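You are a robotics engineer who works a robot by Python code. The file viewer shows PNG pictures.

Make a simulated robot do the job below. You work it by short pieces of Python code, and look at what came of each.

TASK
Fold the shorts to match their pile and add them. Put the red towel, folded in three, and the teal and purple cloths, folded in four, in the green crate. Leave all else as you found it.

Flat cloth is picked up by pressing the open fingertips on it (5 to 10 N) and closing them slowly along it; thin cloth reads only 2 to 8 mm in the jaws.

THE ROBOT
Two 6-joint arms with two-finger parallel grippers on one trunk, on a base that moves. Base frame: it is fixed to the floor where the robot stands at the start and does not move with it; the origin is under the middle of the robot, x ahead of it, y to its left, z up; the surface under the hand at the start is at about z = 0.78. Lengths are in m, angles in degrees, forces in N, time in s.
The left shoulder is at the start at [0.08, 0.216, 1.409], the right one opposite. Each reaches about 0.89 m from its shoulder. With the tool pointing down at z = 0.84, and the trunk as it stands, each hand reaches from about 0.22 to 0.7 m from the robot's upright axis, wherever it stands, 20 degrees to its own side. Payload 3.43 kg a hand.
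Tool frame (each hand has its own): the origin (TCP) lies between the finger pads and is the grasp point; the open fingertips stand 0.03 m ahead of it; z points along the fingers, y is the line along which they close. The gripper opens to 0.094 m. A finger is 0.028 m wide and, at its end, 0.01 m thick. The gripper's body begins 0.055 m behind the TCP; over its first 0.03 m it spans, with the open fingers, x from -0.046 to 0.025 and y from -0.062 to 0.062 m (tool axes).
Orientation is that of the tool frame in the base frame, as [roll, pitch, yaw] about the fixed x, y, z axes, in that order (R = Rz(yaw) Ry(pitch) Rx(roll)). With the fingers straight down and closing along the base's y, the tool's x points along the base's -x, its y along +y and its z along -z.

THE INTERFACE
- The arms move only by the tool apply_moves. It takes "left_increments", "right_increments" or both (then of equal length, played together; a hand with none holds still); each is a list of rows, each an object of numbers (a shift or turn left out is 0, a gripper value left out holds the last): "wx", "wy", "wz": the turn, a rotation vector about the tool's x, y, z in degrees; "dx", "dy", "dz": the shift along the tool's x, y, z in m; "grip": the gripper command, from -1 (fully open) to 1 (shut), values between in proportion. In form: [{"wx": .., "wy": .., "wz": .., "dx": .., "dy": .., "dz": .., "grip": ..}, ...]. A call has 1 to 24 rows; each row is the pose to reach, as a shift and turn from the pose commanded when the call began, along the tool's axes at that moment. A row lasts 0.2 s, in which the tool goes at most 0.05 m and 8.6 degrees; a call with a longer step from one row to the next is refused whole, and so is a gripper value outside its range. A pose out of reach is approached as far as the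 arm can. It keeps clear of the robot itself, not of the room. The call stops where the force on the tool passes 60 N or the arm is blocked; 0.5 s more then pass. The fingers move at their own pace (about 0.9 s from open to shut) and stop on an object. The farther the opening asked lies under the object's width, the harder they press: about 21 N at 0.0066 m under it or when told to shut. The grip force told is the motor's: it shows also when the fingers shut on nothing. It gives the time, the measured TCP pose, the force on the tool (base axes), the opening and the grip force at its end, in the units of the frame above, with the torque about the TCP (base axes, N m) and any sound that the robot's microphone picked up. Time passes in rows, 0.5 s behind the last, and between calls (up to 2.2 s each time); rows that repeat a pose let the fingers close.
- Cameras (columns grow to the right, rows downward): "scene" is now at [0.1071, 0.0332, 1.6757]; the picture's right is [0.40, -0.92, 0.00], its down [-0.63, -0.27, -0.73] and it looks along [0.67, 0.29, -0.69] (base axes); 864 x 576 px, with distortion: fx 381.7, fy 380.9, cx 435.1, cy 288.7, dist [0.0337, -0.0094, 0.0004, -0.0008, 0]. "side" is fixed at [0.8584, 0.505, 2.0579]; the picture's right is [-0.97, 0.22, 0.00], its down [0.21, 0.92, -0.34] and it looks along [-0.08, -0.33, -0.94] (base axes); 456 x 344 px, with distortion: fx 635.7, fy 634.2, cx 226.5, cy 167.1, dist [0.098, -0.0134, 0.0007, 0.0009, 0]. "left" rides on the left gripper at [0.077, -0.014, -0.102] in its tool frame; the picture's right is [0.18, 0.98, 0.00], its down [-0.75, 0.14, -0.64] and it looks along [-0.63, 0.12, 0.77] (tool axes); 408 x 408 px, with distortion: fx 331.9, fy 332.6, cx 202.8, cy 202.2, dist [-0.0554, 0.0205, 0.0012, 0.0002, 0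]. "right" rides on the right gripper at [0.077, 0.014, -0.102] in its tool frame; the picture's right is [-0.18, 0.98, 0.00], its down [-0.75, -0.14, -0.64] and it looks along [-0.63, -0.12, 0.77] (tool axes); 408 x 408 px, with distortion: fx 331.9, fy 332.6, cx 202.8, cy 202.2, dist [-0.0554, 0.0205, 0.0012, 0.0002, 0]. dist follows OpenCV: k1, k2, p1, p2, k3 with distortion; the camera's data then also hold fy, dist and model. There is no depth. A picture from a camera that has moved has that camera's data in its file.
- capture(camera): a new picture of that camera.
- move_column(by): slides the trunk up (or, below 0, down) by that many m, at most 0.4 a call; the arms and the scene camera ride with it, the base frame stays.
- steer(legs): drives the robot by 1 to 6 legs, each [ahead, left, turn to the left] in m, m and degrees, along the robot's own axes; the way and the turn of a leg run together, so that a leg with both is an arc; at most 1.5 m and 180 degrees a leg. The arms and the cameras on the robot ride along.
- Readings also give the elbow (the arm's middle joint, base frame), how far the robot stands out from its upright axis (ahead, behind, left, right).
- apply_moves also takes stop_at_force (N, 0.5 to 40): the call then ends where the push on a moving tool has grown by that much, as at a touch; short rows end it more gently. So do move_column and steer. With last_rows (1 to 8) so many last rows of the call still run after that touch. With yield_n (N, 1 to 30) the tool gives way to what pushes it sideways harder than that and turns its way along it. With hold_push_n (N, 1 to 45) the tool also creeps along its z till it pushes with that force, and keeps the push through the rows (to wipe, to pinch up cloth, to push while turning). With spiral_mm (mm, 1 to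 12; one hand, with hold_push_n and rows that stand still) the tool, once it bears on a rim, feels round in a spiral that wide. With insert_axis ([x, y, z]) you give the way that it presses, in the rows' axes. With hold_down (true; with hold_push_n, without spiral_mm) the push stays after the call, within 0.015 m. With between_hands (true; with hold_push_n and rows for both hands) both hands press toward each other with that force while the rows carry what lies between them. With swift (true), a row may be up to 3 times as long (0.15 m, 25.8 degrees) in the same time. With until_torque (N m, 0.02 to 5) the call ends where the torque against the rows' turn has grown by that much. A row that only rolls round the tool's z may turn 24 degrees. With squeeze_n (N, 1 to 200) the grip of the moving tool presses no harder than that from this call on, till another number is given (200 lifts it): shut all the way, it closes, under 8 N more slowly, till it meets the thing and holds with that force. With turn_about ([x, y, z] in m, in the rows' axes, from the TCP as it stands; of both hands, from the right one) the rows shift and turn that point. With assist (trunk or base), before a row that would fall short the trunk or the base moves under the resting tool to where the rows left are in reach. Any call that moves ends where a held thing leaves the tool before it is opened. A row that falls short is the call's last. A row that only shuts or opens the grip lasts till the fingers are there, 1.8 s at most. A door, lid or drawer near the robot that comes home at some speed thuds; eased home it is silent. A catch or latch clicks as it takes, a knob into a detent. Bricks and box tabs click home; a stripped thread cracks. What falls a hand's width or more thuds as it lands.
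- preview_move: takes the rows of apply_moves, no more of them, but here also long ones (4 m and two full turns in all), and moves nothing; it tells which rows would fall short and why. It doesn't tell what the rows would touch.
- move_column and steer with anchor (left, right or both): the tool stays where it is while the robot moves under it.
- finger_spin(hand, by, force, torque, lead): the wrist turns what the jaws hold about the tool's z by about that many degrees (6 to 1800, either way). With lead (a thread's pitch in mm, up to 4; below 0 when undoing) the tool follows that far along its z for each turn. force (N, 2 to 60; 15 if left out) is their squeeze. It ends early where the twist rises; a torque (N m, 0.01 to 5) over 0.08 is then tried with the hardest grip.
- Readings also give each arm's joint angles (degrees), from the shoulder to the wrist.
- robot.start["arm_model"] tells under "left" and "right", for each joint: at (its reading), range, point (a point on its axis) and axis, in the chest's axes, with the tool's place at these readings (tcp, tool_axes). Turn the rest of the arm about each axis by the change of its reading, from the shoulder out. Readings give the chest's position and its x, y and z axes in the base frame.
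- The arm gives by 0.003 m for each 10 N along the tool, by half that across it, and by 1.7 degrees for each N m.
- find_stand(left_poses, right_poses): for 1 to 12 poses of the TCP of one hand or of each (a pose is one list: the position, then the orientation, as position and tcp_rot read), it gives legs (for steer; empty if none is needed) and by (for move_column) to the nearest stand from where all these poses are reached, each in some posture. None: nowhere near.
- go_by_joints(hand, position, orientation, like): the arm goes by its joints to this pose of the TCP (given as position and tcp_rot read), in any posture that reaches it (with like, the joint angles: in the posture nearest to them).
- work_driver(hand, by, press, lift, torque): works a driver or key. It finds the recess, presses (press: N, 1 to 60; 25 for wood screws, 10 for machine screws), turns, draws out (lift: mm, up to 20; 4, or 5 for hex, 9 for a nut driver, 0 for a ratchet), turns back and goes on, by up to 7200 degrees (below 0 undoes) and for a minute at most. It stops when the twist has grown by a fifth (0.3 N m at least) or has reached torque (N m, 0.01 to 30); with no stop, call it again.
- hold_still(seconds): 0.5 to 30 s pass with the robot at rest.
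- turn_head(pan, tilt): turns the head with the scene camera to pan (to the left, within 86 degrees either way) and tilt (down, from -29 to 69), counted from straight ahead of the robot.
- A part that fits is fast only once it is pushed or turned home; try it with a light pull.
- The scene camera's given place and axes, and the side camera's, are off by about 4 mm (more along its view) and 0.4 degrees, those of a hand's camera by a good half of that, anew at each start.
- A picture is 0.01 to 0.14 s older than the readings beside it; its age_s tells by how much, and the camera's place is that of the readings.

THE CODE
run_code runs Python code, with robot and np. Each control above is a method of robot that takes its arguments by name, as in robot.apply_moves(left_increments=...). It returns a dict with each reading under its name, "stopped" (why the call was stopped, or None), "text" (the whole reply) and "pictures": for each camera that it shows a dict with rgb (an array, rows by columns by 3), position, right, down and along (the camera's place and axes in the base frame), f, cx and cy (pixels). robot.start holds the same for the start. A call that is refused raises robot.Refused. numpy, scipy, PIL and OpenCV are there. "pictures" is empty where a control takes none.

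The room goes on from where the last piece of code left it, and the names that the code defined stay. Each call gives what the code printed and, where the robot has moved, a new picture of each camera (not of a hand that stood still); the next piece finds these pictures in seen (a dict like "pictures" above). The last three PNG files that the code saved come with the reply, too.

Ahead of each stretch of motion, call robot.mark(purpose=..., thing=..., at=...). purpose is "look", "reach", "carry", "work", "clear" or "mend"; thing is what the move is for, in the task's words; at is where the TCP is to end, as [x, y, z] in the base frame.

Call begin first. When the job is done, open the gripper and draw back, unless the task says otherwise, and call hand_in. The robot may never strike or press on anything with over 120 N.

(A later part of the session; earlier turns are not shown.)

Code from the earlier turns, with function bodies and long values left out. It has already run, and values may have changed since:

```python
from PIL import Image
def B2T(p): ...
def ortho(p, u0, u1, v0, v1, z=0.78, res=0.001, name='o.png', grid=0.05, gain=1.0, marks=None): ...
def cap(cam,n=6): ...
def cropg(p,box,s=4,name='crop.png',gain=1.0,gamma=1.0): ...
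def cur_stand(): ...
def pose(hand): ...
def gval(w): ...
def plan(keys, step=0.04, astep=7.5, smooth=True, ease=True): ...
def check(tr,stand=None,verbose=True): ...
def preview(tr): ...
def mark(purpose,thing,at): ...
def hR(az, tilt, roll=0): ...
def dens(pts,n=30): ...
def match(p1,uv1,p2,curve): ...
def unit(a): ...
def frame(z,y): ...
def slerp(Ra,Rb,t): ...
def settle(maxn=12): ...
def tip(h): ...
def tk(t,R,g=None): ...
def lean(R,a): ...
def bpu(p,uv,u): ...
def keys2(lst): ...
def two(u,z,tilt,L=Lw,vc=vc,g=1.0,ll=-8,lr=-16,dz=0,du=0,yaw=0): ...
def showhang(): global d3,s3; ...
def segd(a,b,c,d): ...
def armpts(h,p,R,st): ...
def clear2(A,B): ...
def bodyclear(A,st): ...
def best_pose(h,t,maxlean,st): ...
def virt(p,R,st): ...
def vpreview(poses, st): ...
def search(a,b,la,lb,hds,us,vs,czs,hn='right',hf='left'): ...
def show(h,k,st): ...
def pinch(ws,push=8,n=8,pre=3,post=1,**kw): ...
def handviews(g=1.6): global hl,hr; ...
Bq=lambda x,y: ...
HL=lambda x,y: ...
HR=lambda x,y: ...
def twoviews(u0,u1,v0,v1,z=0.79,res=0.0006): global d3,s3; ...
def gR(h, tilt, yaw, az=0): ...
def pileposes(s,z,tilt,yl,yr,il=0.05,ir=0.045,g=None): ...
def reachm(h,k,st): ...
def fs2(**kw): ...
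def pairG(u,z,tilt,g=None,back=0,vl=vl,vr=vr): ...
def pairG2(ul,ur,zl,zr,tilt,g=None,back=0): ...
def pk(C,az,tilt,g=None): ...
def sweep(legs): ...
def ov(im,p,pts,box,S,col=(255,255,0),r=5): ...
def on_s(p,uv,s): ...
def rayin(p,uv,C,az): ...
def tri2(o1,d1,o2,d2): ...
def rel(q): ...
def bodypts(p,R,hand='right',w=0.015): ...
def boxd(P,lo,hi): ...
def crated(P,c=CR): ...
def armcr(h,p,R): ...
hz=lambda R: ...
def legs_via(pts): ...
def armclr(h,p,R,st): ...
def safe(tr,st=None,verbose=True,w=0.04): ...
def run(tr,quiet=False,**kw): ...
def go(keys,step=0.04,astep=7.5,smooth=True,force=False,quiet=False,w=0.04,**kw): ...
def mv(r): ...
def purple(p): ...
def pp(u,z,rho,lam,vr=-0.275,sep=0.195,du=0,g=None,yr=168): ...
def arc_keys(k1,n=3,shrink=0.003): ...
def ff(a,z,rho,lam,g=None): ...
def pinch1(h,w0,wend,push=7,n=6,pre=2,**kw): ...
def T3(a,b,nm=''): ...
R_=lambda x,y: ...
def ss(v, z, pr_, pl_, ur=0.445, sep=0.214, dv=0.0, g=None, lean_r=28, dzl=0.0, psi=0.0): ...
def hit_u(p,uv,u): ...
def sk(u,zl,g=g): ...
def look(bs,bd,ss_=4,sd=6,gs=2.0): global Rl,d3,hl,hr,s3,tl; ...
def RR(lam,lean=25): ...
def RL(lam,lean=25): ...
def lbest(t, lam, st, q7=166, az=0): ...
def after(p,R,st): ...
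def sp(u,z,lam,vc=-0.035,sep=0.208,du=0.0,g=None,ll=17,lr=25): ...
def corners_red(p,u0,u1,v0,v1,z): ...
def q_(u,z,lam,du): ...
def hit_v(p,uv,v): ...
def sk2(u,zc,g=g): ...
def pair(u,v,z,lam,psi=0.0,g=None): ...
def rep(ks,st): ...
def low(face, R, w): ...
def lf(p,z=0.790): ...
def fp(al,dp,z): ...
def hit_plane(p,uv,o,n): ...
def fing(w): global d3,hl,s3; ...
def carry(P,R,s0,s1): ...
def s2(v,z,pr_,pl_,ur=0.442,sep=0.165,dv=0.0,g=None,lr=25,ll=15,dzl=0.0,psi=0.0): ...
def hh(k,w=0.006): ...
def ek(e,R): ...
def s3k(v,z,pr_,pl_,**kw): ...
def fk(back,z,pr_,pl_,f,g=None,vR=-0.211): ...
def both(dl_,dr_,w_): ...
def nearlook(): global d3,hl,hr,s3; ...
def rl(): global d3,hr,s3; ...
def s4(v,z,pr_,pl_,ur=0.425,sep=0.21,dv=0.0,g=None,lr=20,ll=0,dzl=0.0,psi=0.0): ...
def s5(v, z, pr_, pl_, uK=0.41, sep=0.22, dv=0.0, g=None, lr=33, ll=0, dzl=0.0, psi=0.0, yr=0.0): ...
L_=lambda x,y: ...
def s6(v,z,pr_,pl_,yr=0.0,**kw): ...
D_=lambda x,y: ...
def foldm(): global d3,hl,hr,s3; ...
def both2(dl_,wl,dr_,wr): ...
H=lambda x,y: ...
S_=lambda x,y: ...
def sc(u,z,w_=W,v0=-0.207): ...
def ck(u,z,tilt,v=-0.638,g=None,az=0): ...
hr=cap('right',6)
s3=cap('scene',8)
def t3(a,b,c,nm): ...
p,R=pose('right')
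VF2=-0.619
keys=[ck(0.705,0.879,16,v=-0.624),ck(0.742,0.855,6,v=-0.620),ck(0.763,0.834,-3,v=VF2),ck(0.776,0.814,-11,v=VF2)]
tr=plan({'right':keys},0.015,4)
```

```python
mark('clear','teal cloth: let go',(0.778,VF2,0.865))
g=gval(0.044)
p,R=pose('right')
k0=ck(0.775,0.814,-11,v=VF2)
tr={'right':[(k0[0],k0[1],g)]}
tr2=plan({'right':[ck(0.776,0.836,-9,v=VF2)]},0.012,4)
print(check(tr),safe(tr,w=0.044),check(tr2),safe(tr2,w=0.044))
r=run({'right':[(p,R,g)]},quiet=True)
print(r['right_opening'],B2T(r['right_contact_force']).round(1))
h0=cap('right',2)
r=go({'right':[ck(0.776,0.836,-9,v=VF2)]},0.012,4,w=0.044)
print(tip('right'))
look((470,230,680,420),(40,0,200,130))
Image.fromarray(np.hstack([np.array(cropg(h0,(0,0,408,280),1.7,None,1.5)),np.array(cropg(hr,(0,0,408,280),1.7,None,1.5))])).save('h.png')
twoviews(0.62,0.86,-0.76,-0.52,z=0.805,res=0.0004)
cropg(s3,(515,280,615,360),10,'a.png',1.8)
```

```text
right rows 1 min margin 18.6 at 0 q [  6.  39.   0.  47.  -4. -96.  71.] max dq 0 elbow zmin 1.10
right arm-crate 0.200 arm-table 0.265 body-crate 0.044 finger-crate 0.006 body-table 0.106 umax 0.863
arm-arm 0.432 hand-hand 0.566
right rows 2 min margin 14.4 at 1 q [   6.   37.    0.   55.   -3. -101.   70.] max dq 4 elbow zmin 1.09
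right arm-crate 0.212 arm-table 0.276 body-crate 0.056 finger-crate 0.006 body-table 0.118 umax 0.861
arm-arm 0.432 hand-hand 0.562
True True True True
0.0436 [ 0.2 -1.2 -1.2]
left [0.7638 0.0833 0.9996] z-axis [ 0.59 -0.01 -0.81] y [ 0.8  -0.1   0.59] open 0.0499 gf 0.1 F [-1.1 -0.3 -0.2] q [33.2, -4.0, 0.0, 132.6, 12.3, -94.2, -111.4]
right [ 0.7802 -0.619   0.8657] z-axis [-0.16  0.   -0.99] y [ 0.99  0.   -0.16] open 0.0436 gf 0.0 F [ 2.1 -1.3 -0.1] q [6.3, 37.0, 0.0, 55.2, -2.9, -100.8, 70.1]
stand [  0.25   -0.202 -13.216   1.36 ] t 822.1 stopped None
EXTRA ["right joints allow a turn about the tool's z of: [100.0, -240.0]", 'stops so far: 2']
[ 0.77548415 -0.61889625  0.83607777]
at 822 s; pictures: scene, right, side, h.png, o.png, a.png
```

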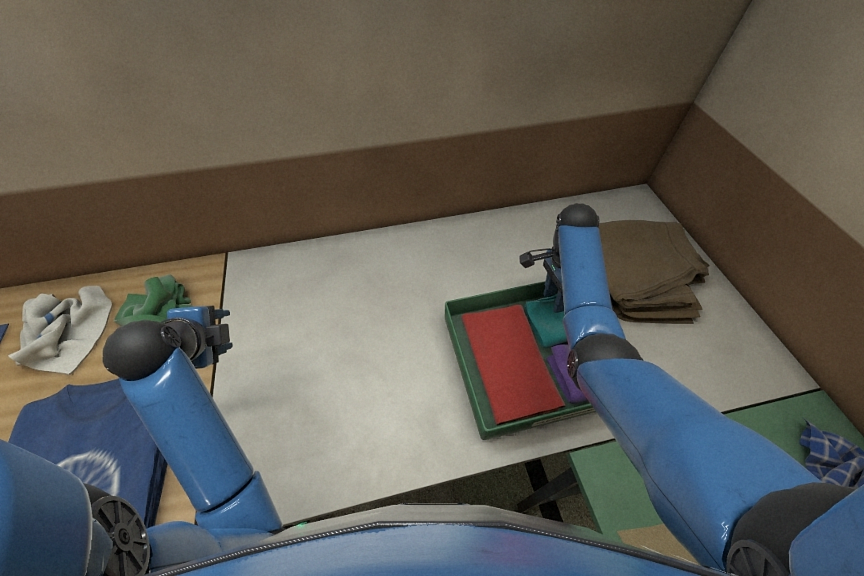

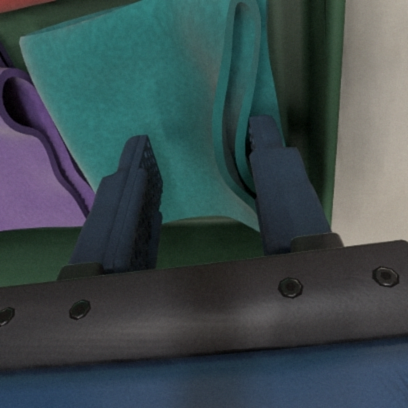

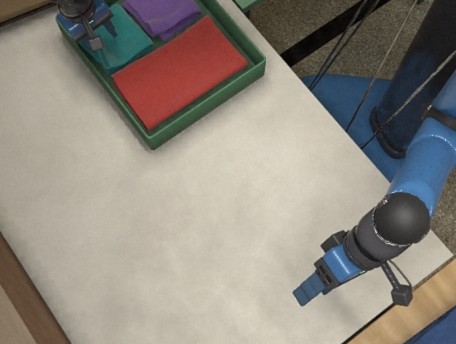

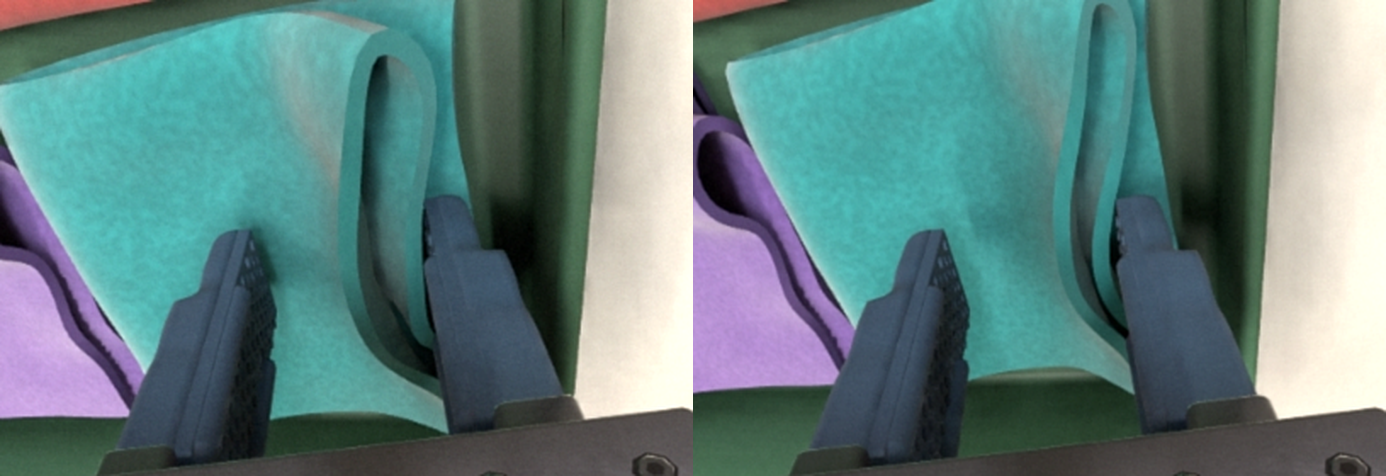

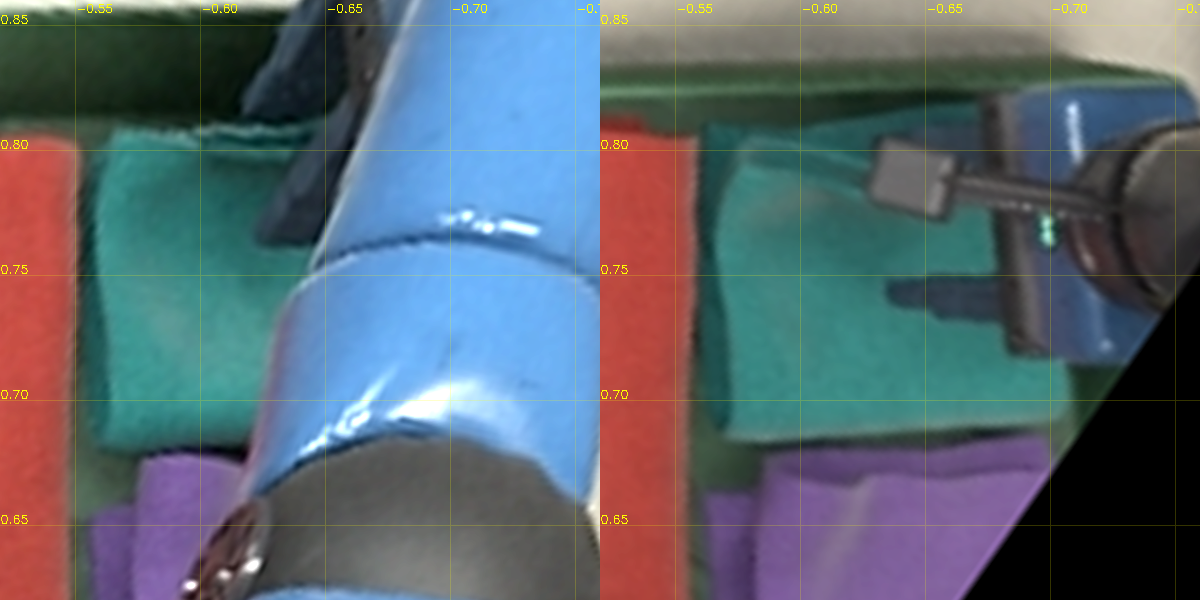

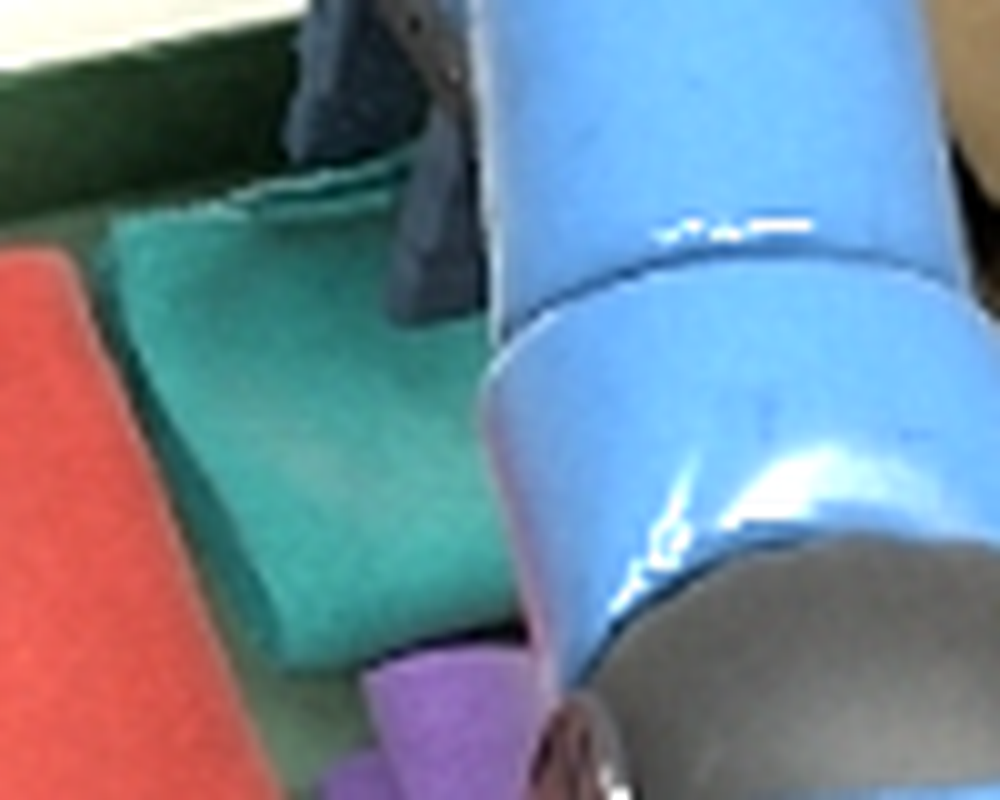

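```python
mark('clear','teal cloth: lift the hand off it',(0.797,VF2,0.915))
keys=[ck(0.783,0.847,-8,v=VF2),ck(0.792,0.861,-5,v=VF2),ck(0.797,0.885,2,v=VF2)]
tr=plan({'right':keys},0.012,4)
print(check(tr),safe(tr,w=0.044))
r=go({'right':keys},0.012,4,w=0.044)
print(tip('right'))
look((470,230,680,420),(40,0,200,130))
twoviews(0.62,0.86,-0.76,-0.52,z=0.805,res=0.0004)
cropg(s3,(515,280,615,360),10,'a.png',1.8)
```

```text
right rows 5 min margin 12.3 at 4 q [   7.   33.    0.   72.    1. -103.   70.] max dq 6 elbow zmin 1.08
right arm-crate 0.230 arm-table 0.295 body-crate 0.075 finger-crate 0.006 body-table 0.137 umax 0.866
arm-arm 0.432 hand-hand 0.556
True True
left [0.7643 0.0834 0.9994] z-axis [ 0.59 -0.01 -0.81] y [ 0.8  -0.1   0.59] open 0.0499 gf 0.1 F [-1.9 -0.1  0.9] q [33.2, -4.0, 0.0, 132.6, 12.3, -94.2, -111.4]
right [ 0.7965 -0.6193  0.9146] z-axis [ 0.03 -0.   -1.  ] y [1.   0.   0.03] open 0.0436 gf 0.1 F [ 0.6 -3.  -0.1] q [7.0, 32.8, 0.0, 71.7, 0.4, -102.7, 69.9]
stand [  0.25   -0.202 -13.211   1.36 ] t 823.7 stopped None
EXTRA ["right joints allow a turn about the tool's z of: [100.0, -240.0]", 'stops so far: 2']
[ 0.79741604 -0.6194447   0.88461499]
at 824 s; pictures: scene, right, side, h.png, o.png, a.png
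```

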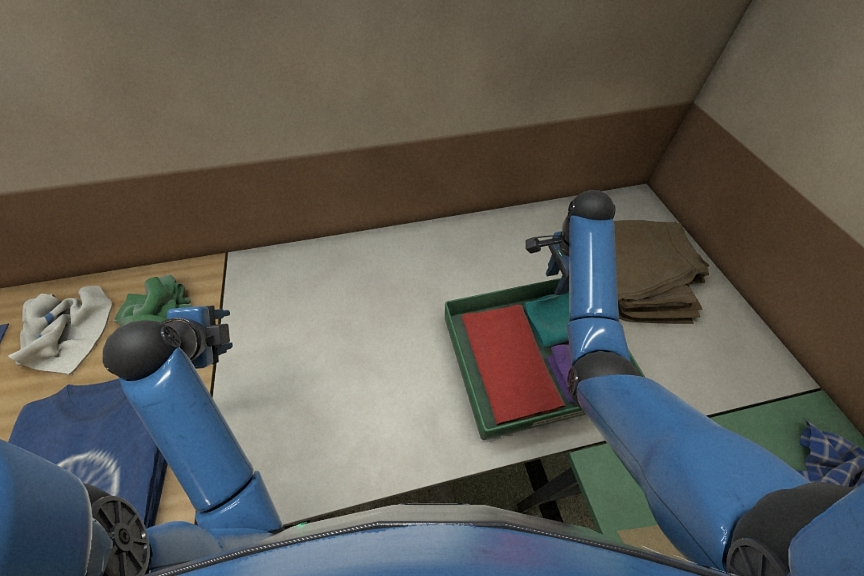

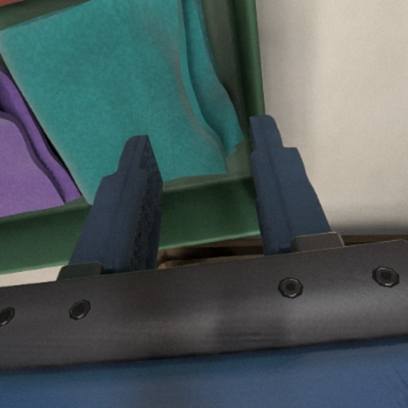

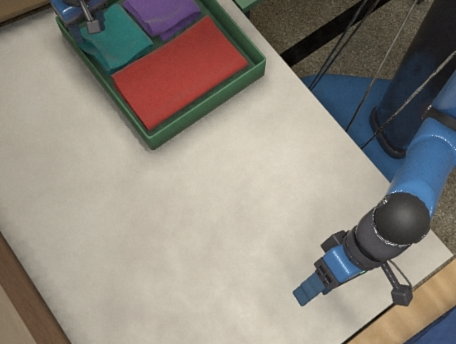

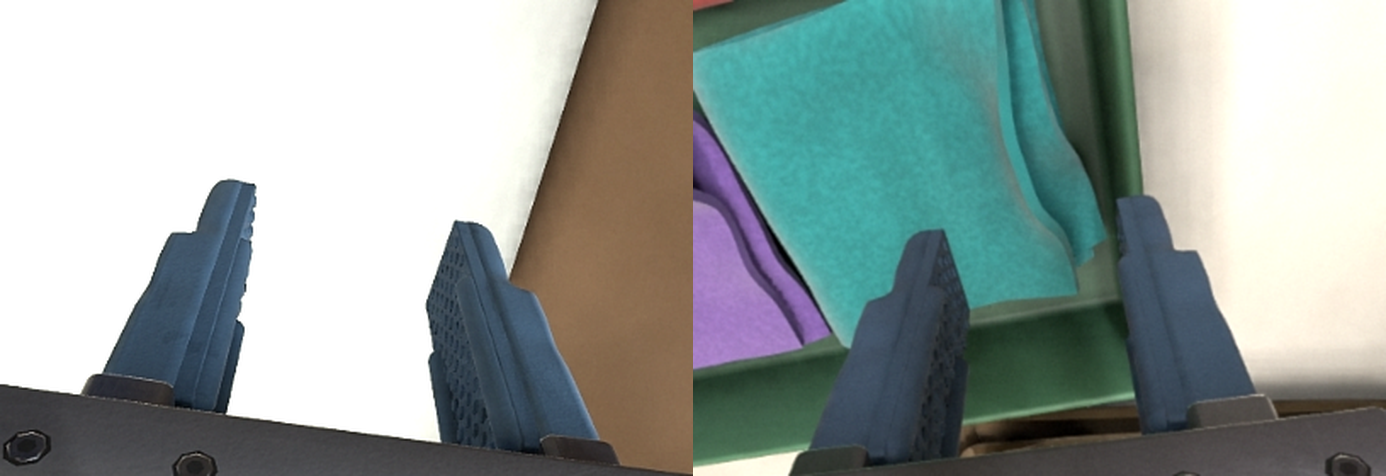

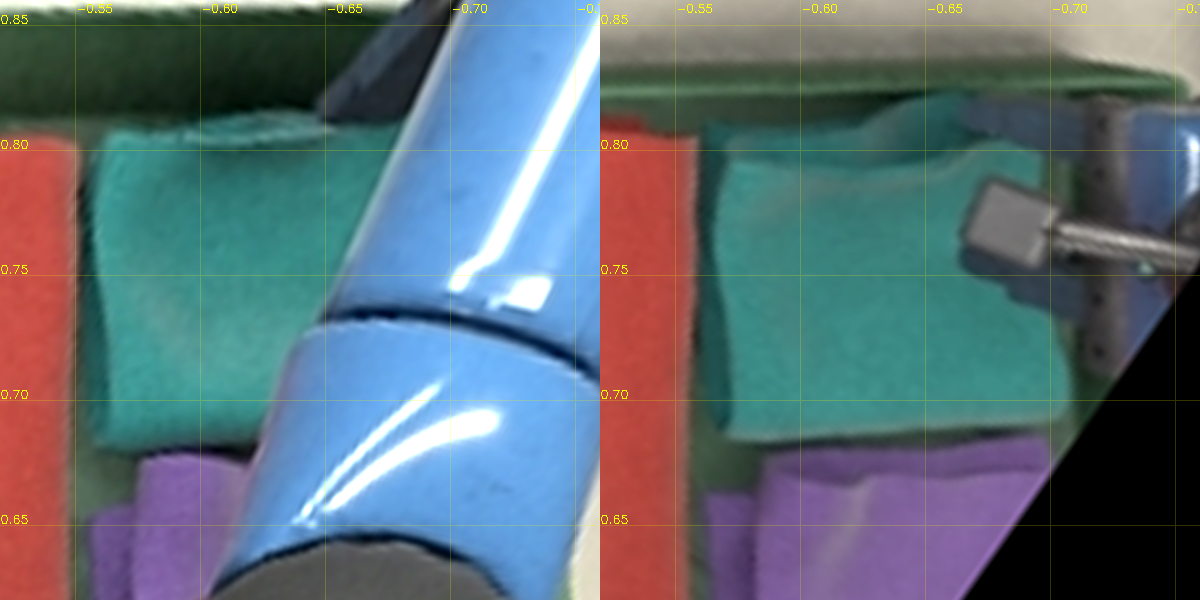

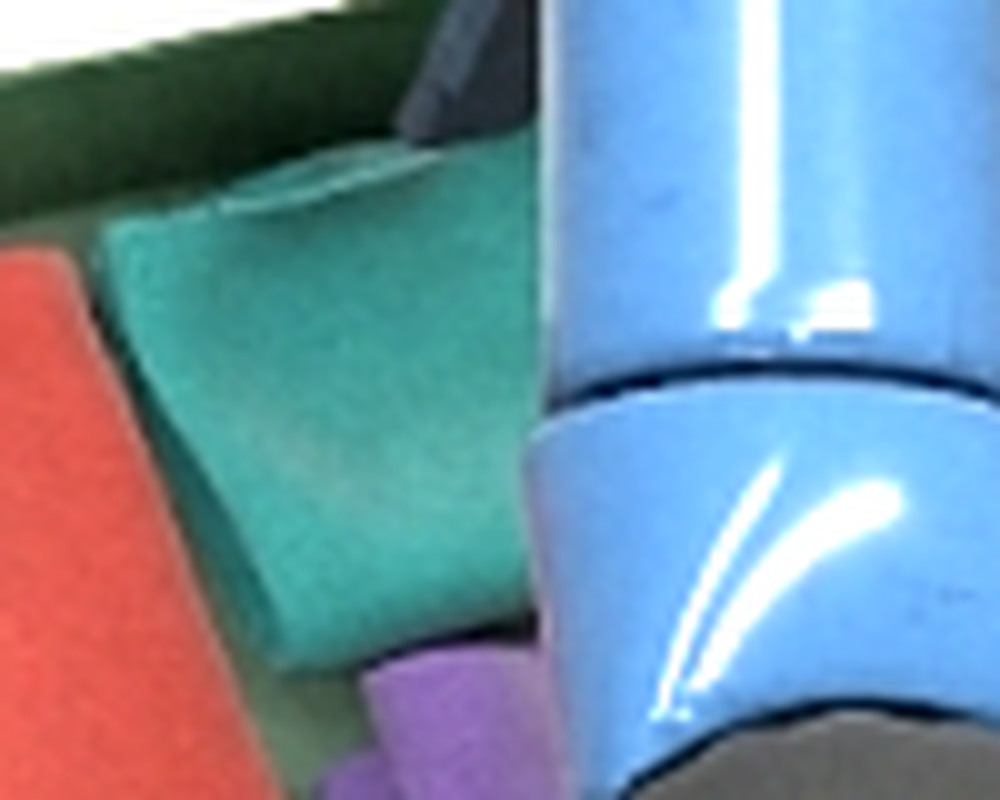

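```python
hr=cap('right',6); d3=cap('side',8); s3=cap('scene',8)
BR=(130,0,290,210);BD=(65,10,160,85);BS=(515,280,580,350)
cropg(hr,BR,5,'h.png',1.6)
cropg(d3,BD,11,'b.png',1.7)
cropg(s3,BS,13,'a.png',1.9)
```

```text
at 824 s; pictures: h.png, b.png, a.png
```

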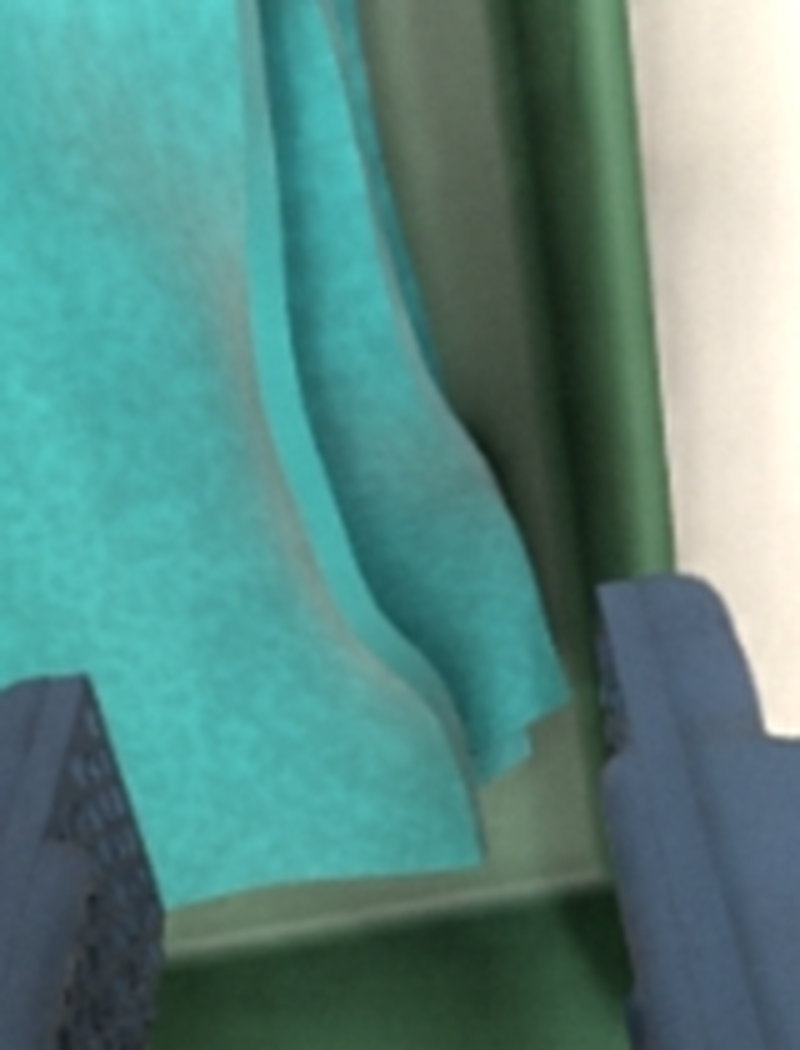

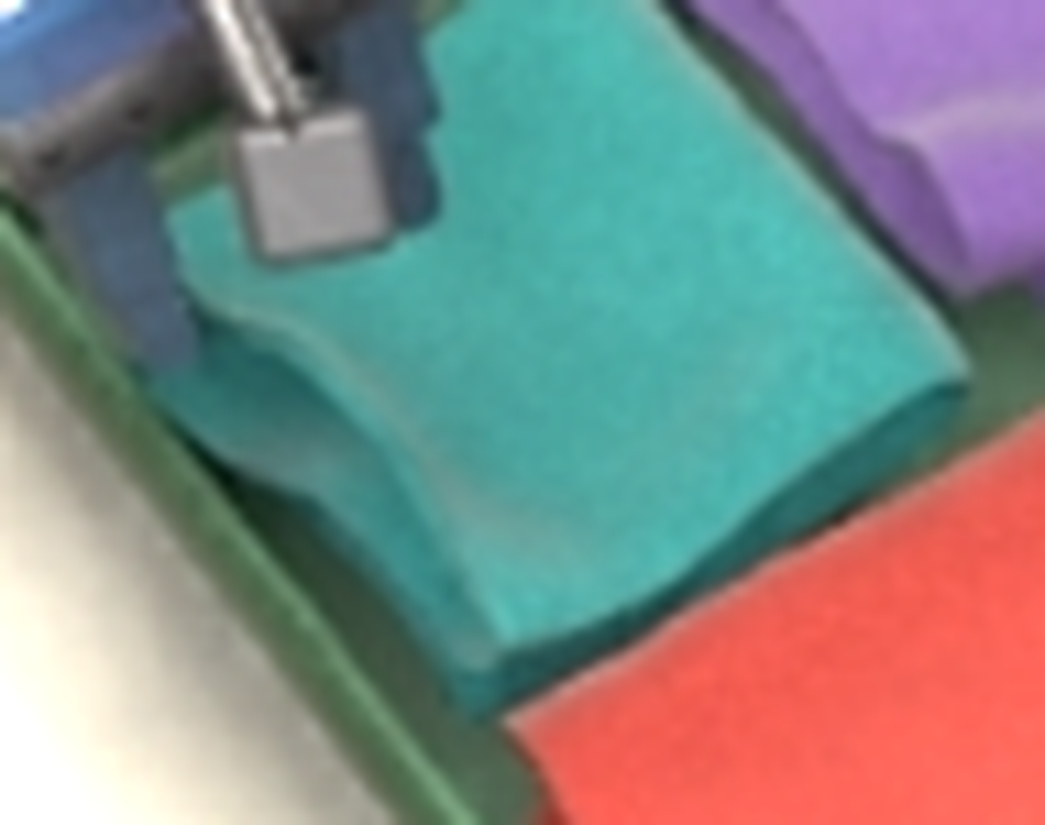

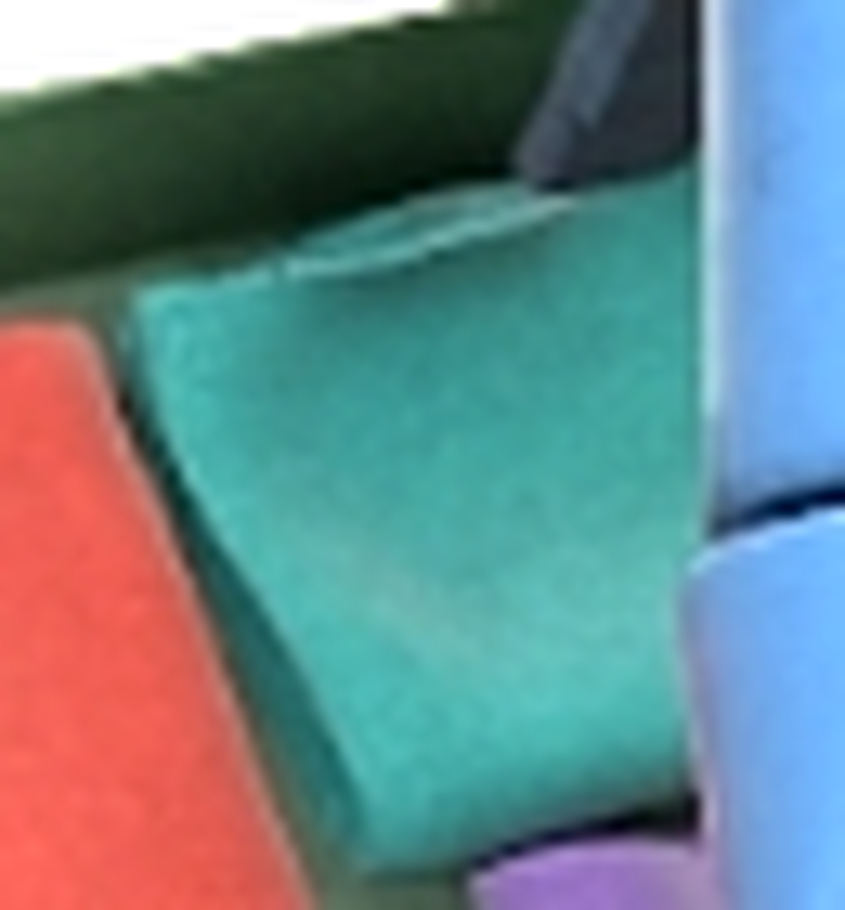

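```python
go_=gval(0.094)
for fin in [((0.56,-0.78,1.03),-25,40),((0.55,-0.74,1.02),-20,40),((0.58,-0.80,1.04),-30,45)]:
    keys=[ck(0.775,0.93,12,v=-0.635),tk(fin[0],hR(fin[1],fin[2],-90),go_)]
    tr=plan({'right':keys},0.04,7)
    print(fin,check(tr),safe(tr,w=0.094))
    A=armpts('right',tr['right'][-1][0],tr['right'][-1][1],cur_stand())[0]
    print(np.round(A,3))
```

```text
right rows 10 min margin 6.9 at 4 q [  21.   17.    0.  113.    8. -108.   70.] max dq 12 elbow zmin 1.00
right arm-crate 0.213 arm-table 0.253 body-crate 0.145 finger-crate 0.062 body-table 0.201 umax 0.854
arm-arm 0.432 hand-hand 0.560
((0.56, -0.78, 1.03), -25, 40) True True
[[ 0.279 -0.431  1.36 ]
 [ 0.313 -0.497  1.004]
 [ 0.423 -0.716  1.21 ]
 [ 0.543 -0.772  1.053]]
right rows 9 min margin 7.3 at 4 q [  23.   14.    0.  117.   11. -108.   68.] max dq 12 elbow zmin 1.00
right arm-crate 0.212 arm-table 0.252 body-crate 0.147 finger-crate 0.064 body-table 0.203 umax 0.853
arm-arm 0.432 hand-hand 0.560
((0.55, -0.74, 1.02), -20, 40) True True
[[ 0.279 -0.431  1.36 ]
 [ 0.297 -0.466  0.998]
 [ 0.408 -0.688  1.2  ]
 [ 0.532 -0.733  1.043]]
right rows 9 min margin 8.6 at 2 q [  15.   21.    0.  102.    6. -106.   69.] max dq 12 elbow zmin 1.00
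right arm-crate 0.212 arm-table 0.253 body-crate 0.148 finger-crate 0.064 body-table 0.203 umax 0.852
arm-arm 0.432 hand-hand 0.560
((0.58, -0.8, 1.04), -30, 45) True True
[[ 0.279 -0.431  1.36 ]
 [ 0.316 -0.499  1.005]
 [ 0.436 -0.717  1.206]
 [ 0.562 -0.789  1.061]]
at 824 s; pictures: none, as the robot has not moved
```

```python
keys=[ck(0.775,0.93,12,v=-0.635),tk((0.56,-0.78,1.03),hR(-25,40,-90),go_)]
tr=plan({'right':keys},0.04,7)
print(preview(tr))
mark('clear','teal cloth: draw the hand back',tuple(keys[-1][0]))
r=go({'right':keys},0.04,7,w=0.094)
s3=cap('scene',6); d3=cap('side',6)
cropg(s3,(430,200,730,450),3.6,'a.png',1.6)
cropg(d3,(40,0,280,160),4.5,'b.png',1.3)
twoviews(0.50,0.86,-0.76,-0.34,z=0.80,res=0.0006)
```

```text
every row is in reach
{'stopped': None, 'text': 'every row is in reach', 'every row is in reach': '', 'pictures': {}}
left [0.7641 0.0834 0.9995] z-axis [ 0.59 -0.01 -0.81] y [ 0.8  -0.1   0.59] open 0.0499 gf 0.0 F [-0.9 -3.3  1.7] q [33.2, -4.0, 0.0, 132.6, 12.3, -94.2, -111.4]
right [ 0.5411 -0.7717  1.0525] z-axis [ 0.59 -0.27 -0.76] y [ 0.69 -0.33  0.65] open 0.0938 gf 0.0 F [ 1.1 -2.1 -1.1] q [50.5, 6.0, 0.0, 130.7, 24.7, -102.2, 64.2]
stand [  0.25   -0.202 -13.211   1.36 ] t 826.1 stopped None
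EXTRA ["right joints allow a turn about the tool's z of: [100.0, -230.0]", 'stops so far: 2']
at 826 s; pictures: scene, right, side, a.png, b.png, o.png
```

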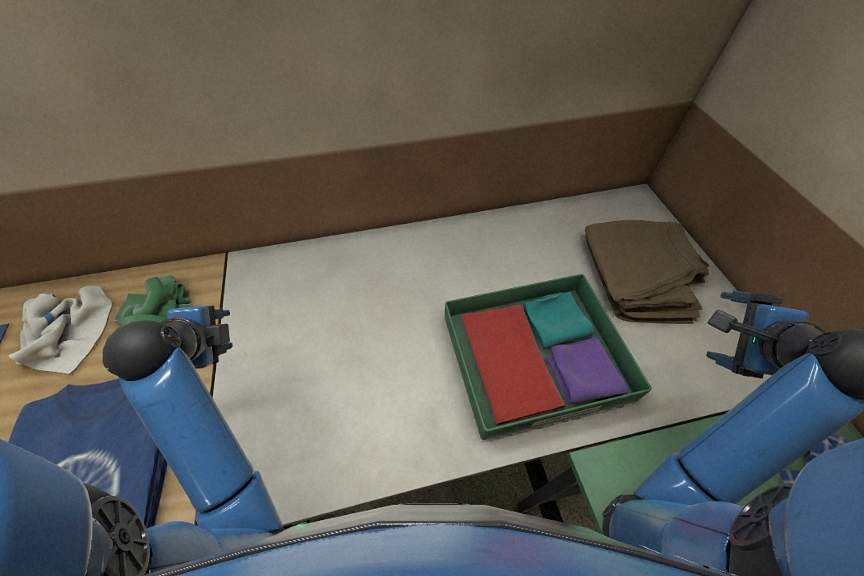

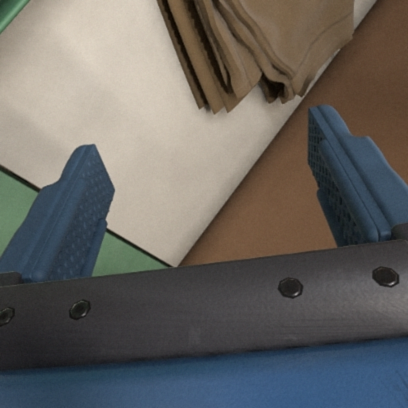

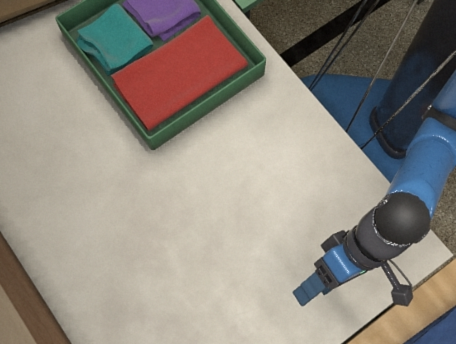

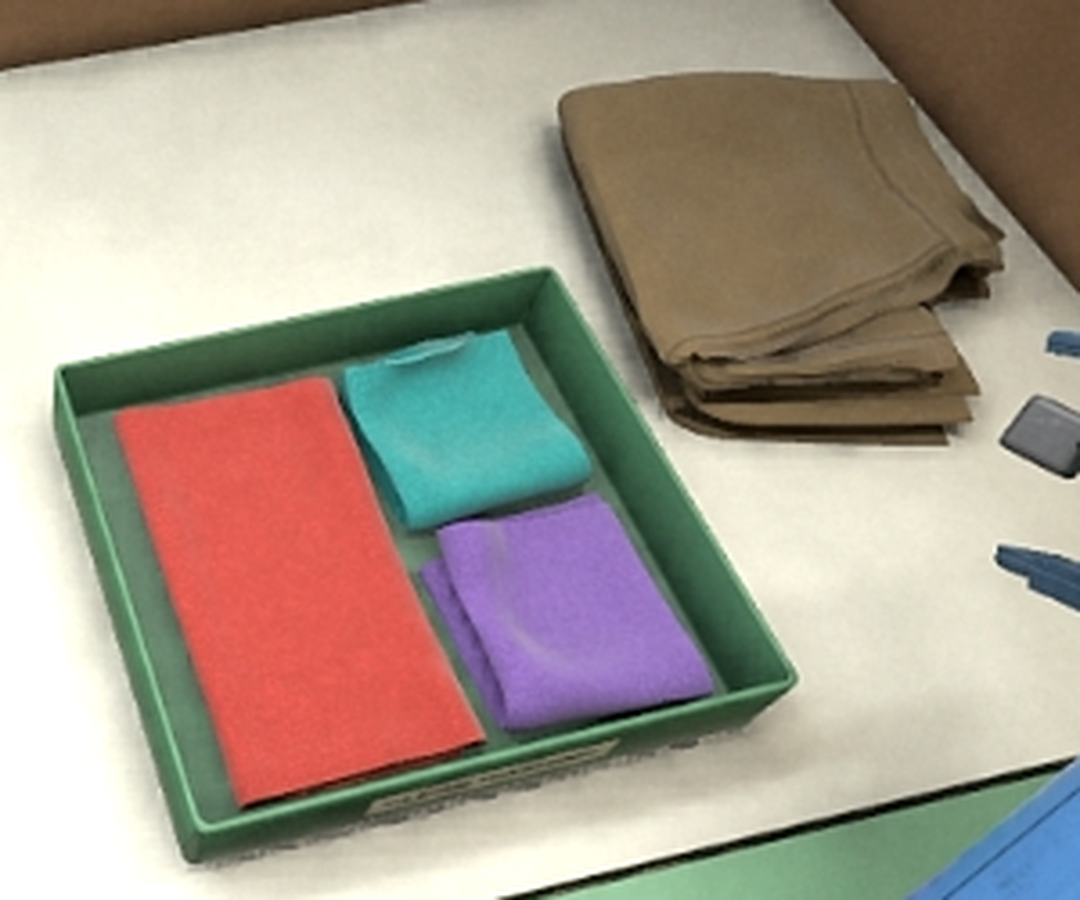

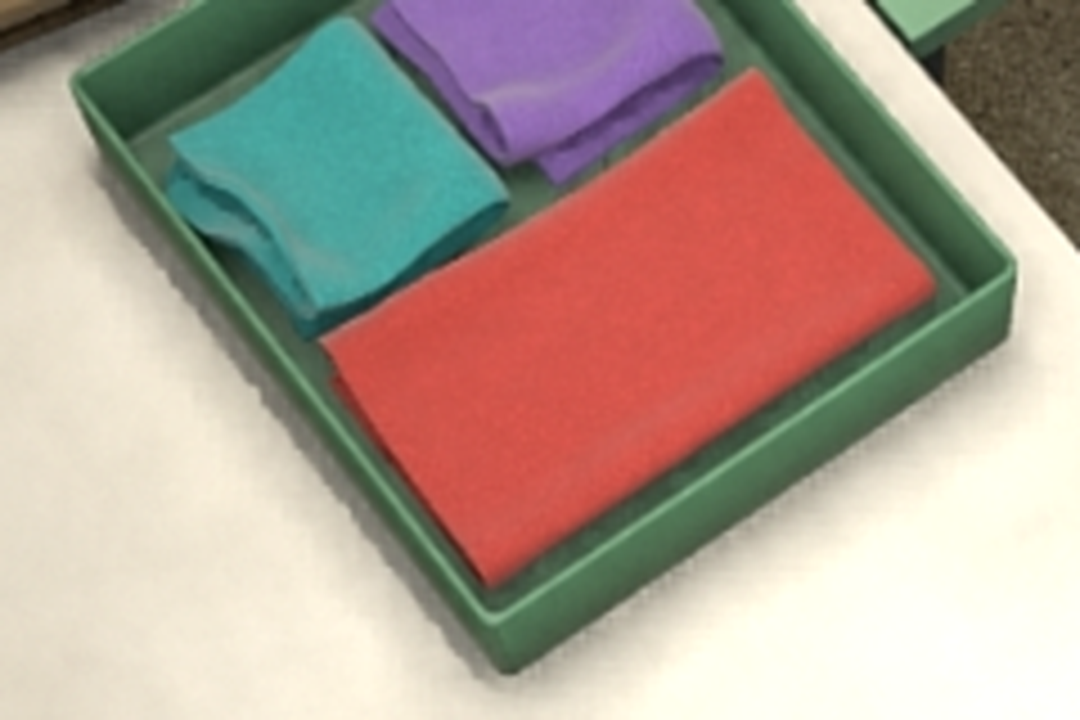

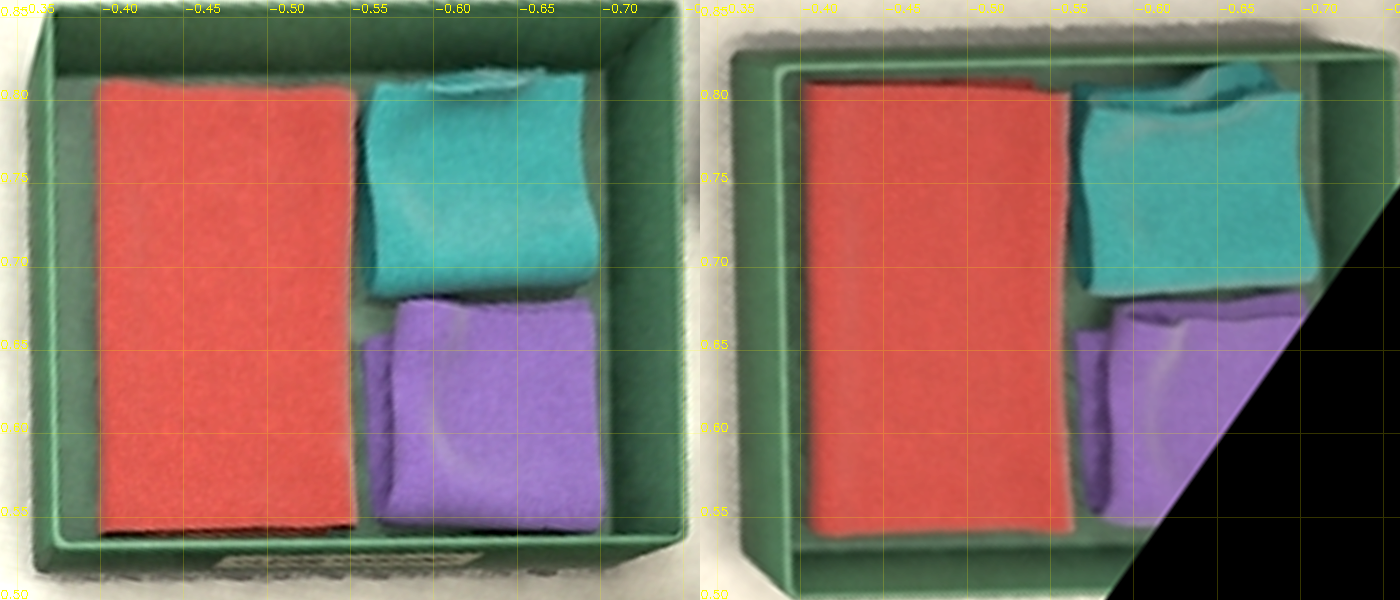

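```python
P0=robot.start['pictures']
a=ortho(P0['scene'],0.40,1.20,-1.2,0.9,z=0.785,res=0.0016,name=None,grid=0.1,gain=1.6)
b=ortho(s3,0.40,1.20,-1.2,0.9,z=0.785,res=0.0016,name=None,grid=0.1,gain=1.6)
Image.fromarray(np.vstack([a,b])).save('o.png')
Image.fromarray(np.hstack([np.array(P0['side']['rgb']),np.array(cap('side',1)['rgb'])]).astype(np.uint8)).resize((1368,516)).save('b.png')
cropg(s3,(570,200,730,335),7,'a.png',1.9)
```

```text
at 826 s; pictures: o.png, b.png, a.png
```

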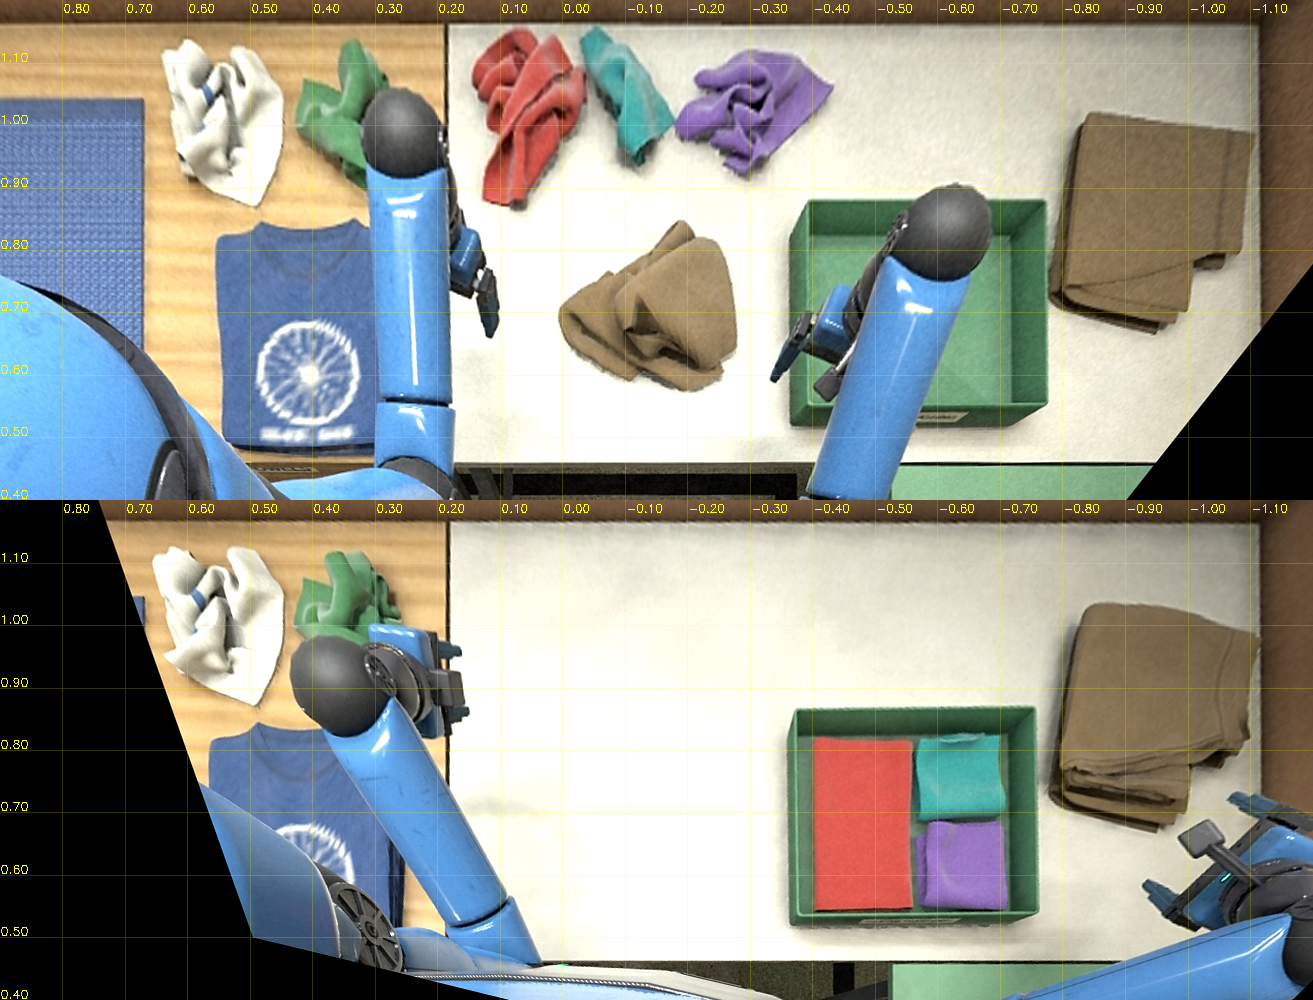

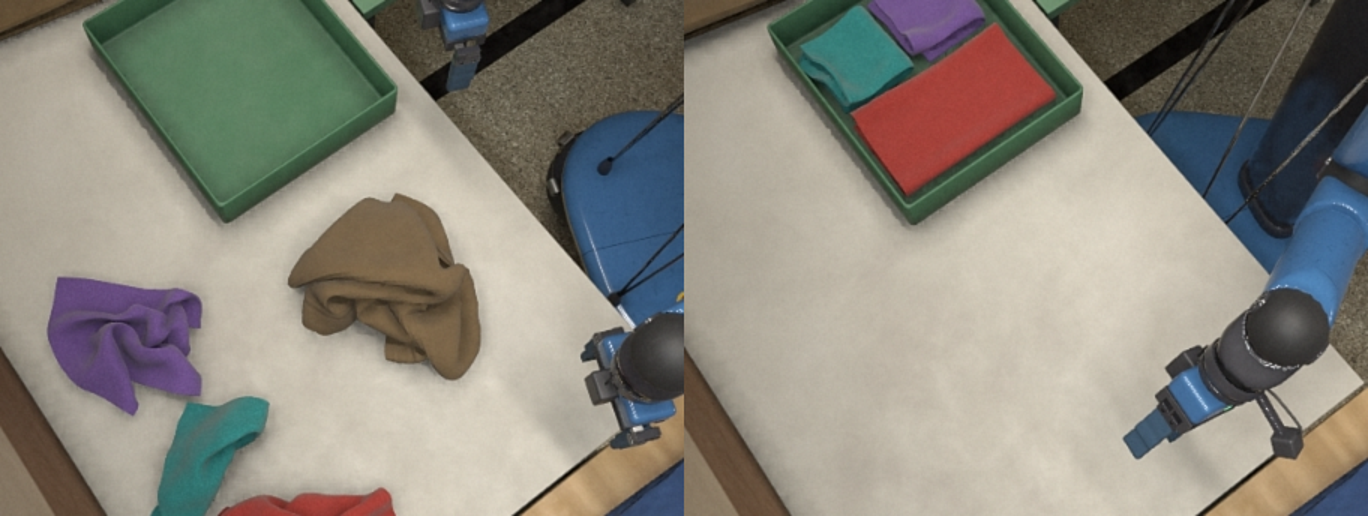

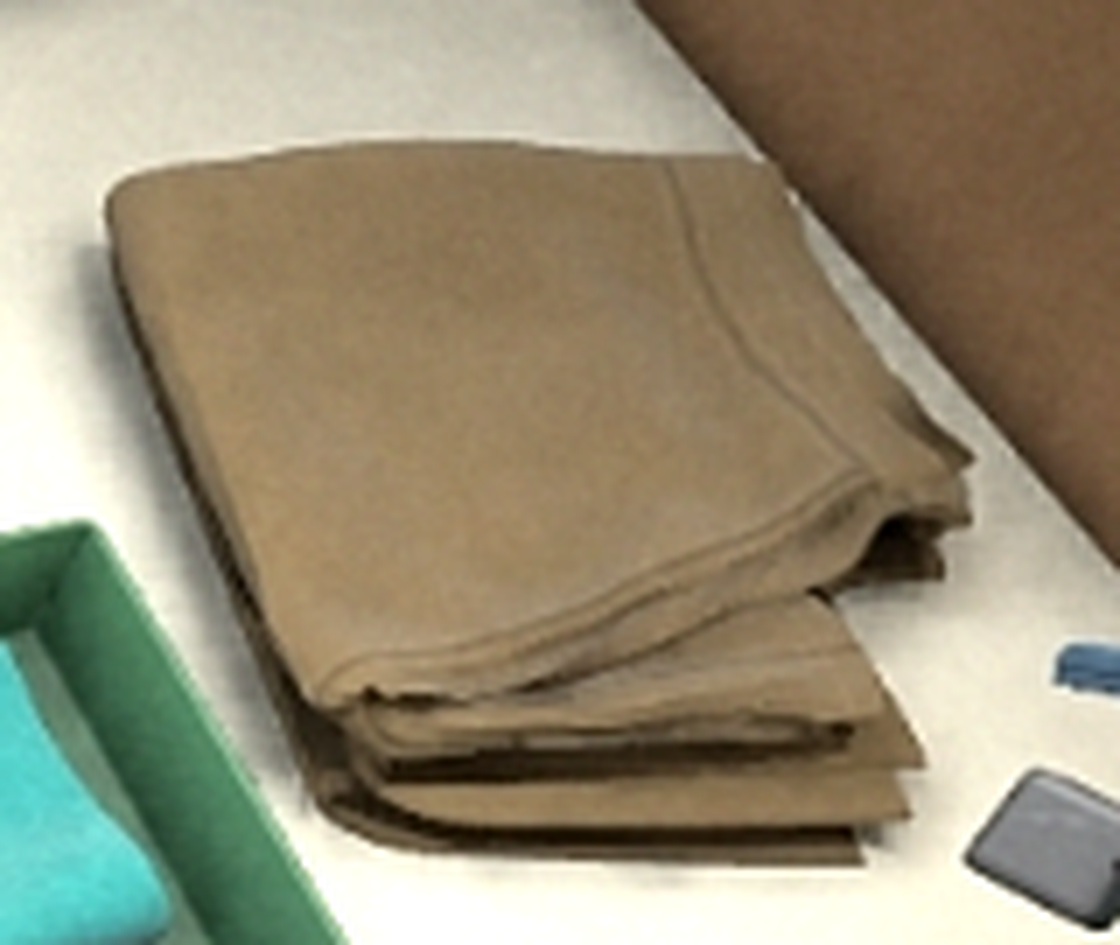

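```python
p,R=pose('left')
mark('clear','left hand: open, job done',tuple(p))
r=run({'left':[(p,R,-1.0)]})
```

```text
left [0.7644 0.0831 0.9994] z-axis [ 0.59 -0.01 -0.81] y [ 0.8  -0.1   0.59] open 0.094 gf 0.0 F [-0.1 -0.7  0.9] q [33.1, -4.0, 0.0, 132.5, 12.2, -94.2, -111.3]
right [ 0.5414 -0.7715  1.0524] z-axis [ 0.59 -0.27 -0.76] y [ 0.69 -0.33  0.64] open 0.0938 gf 0.1 F [ 1.2 -2.  -0.9] q [50.3, 6.0, 0.0, 130.7, 24.5, -102.3, 64.3]
stand [  0.25   -0.203 -13.216   1.36 ] t 827.0 stopped None
EXTRA ['left_mean force: [0.43, -1.64, 0.84]', 'right_mean force: [1.88, -1.33, -0.97]', "left joints allow a turn about the tool's z of: [60.0, -280.0]", 'stops so far: 2']
at 827 s; pictures: scene, left, side
```

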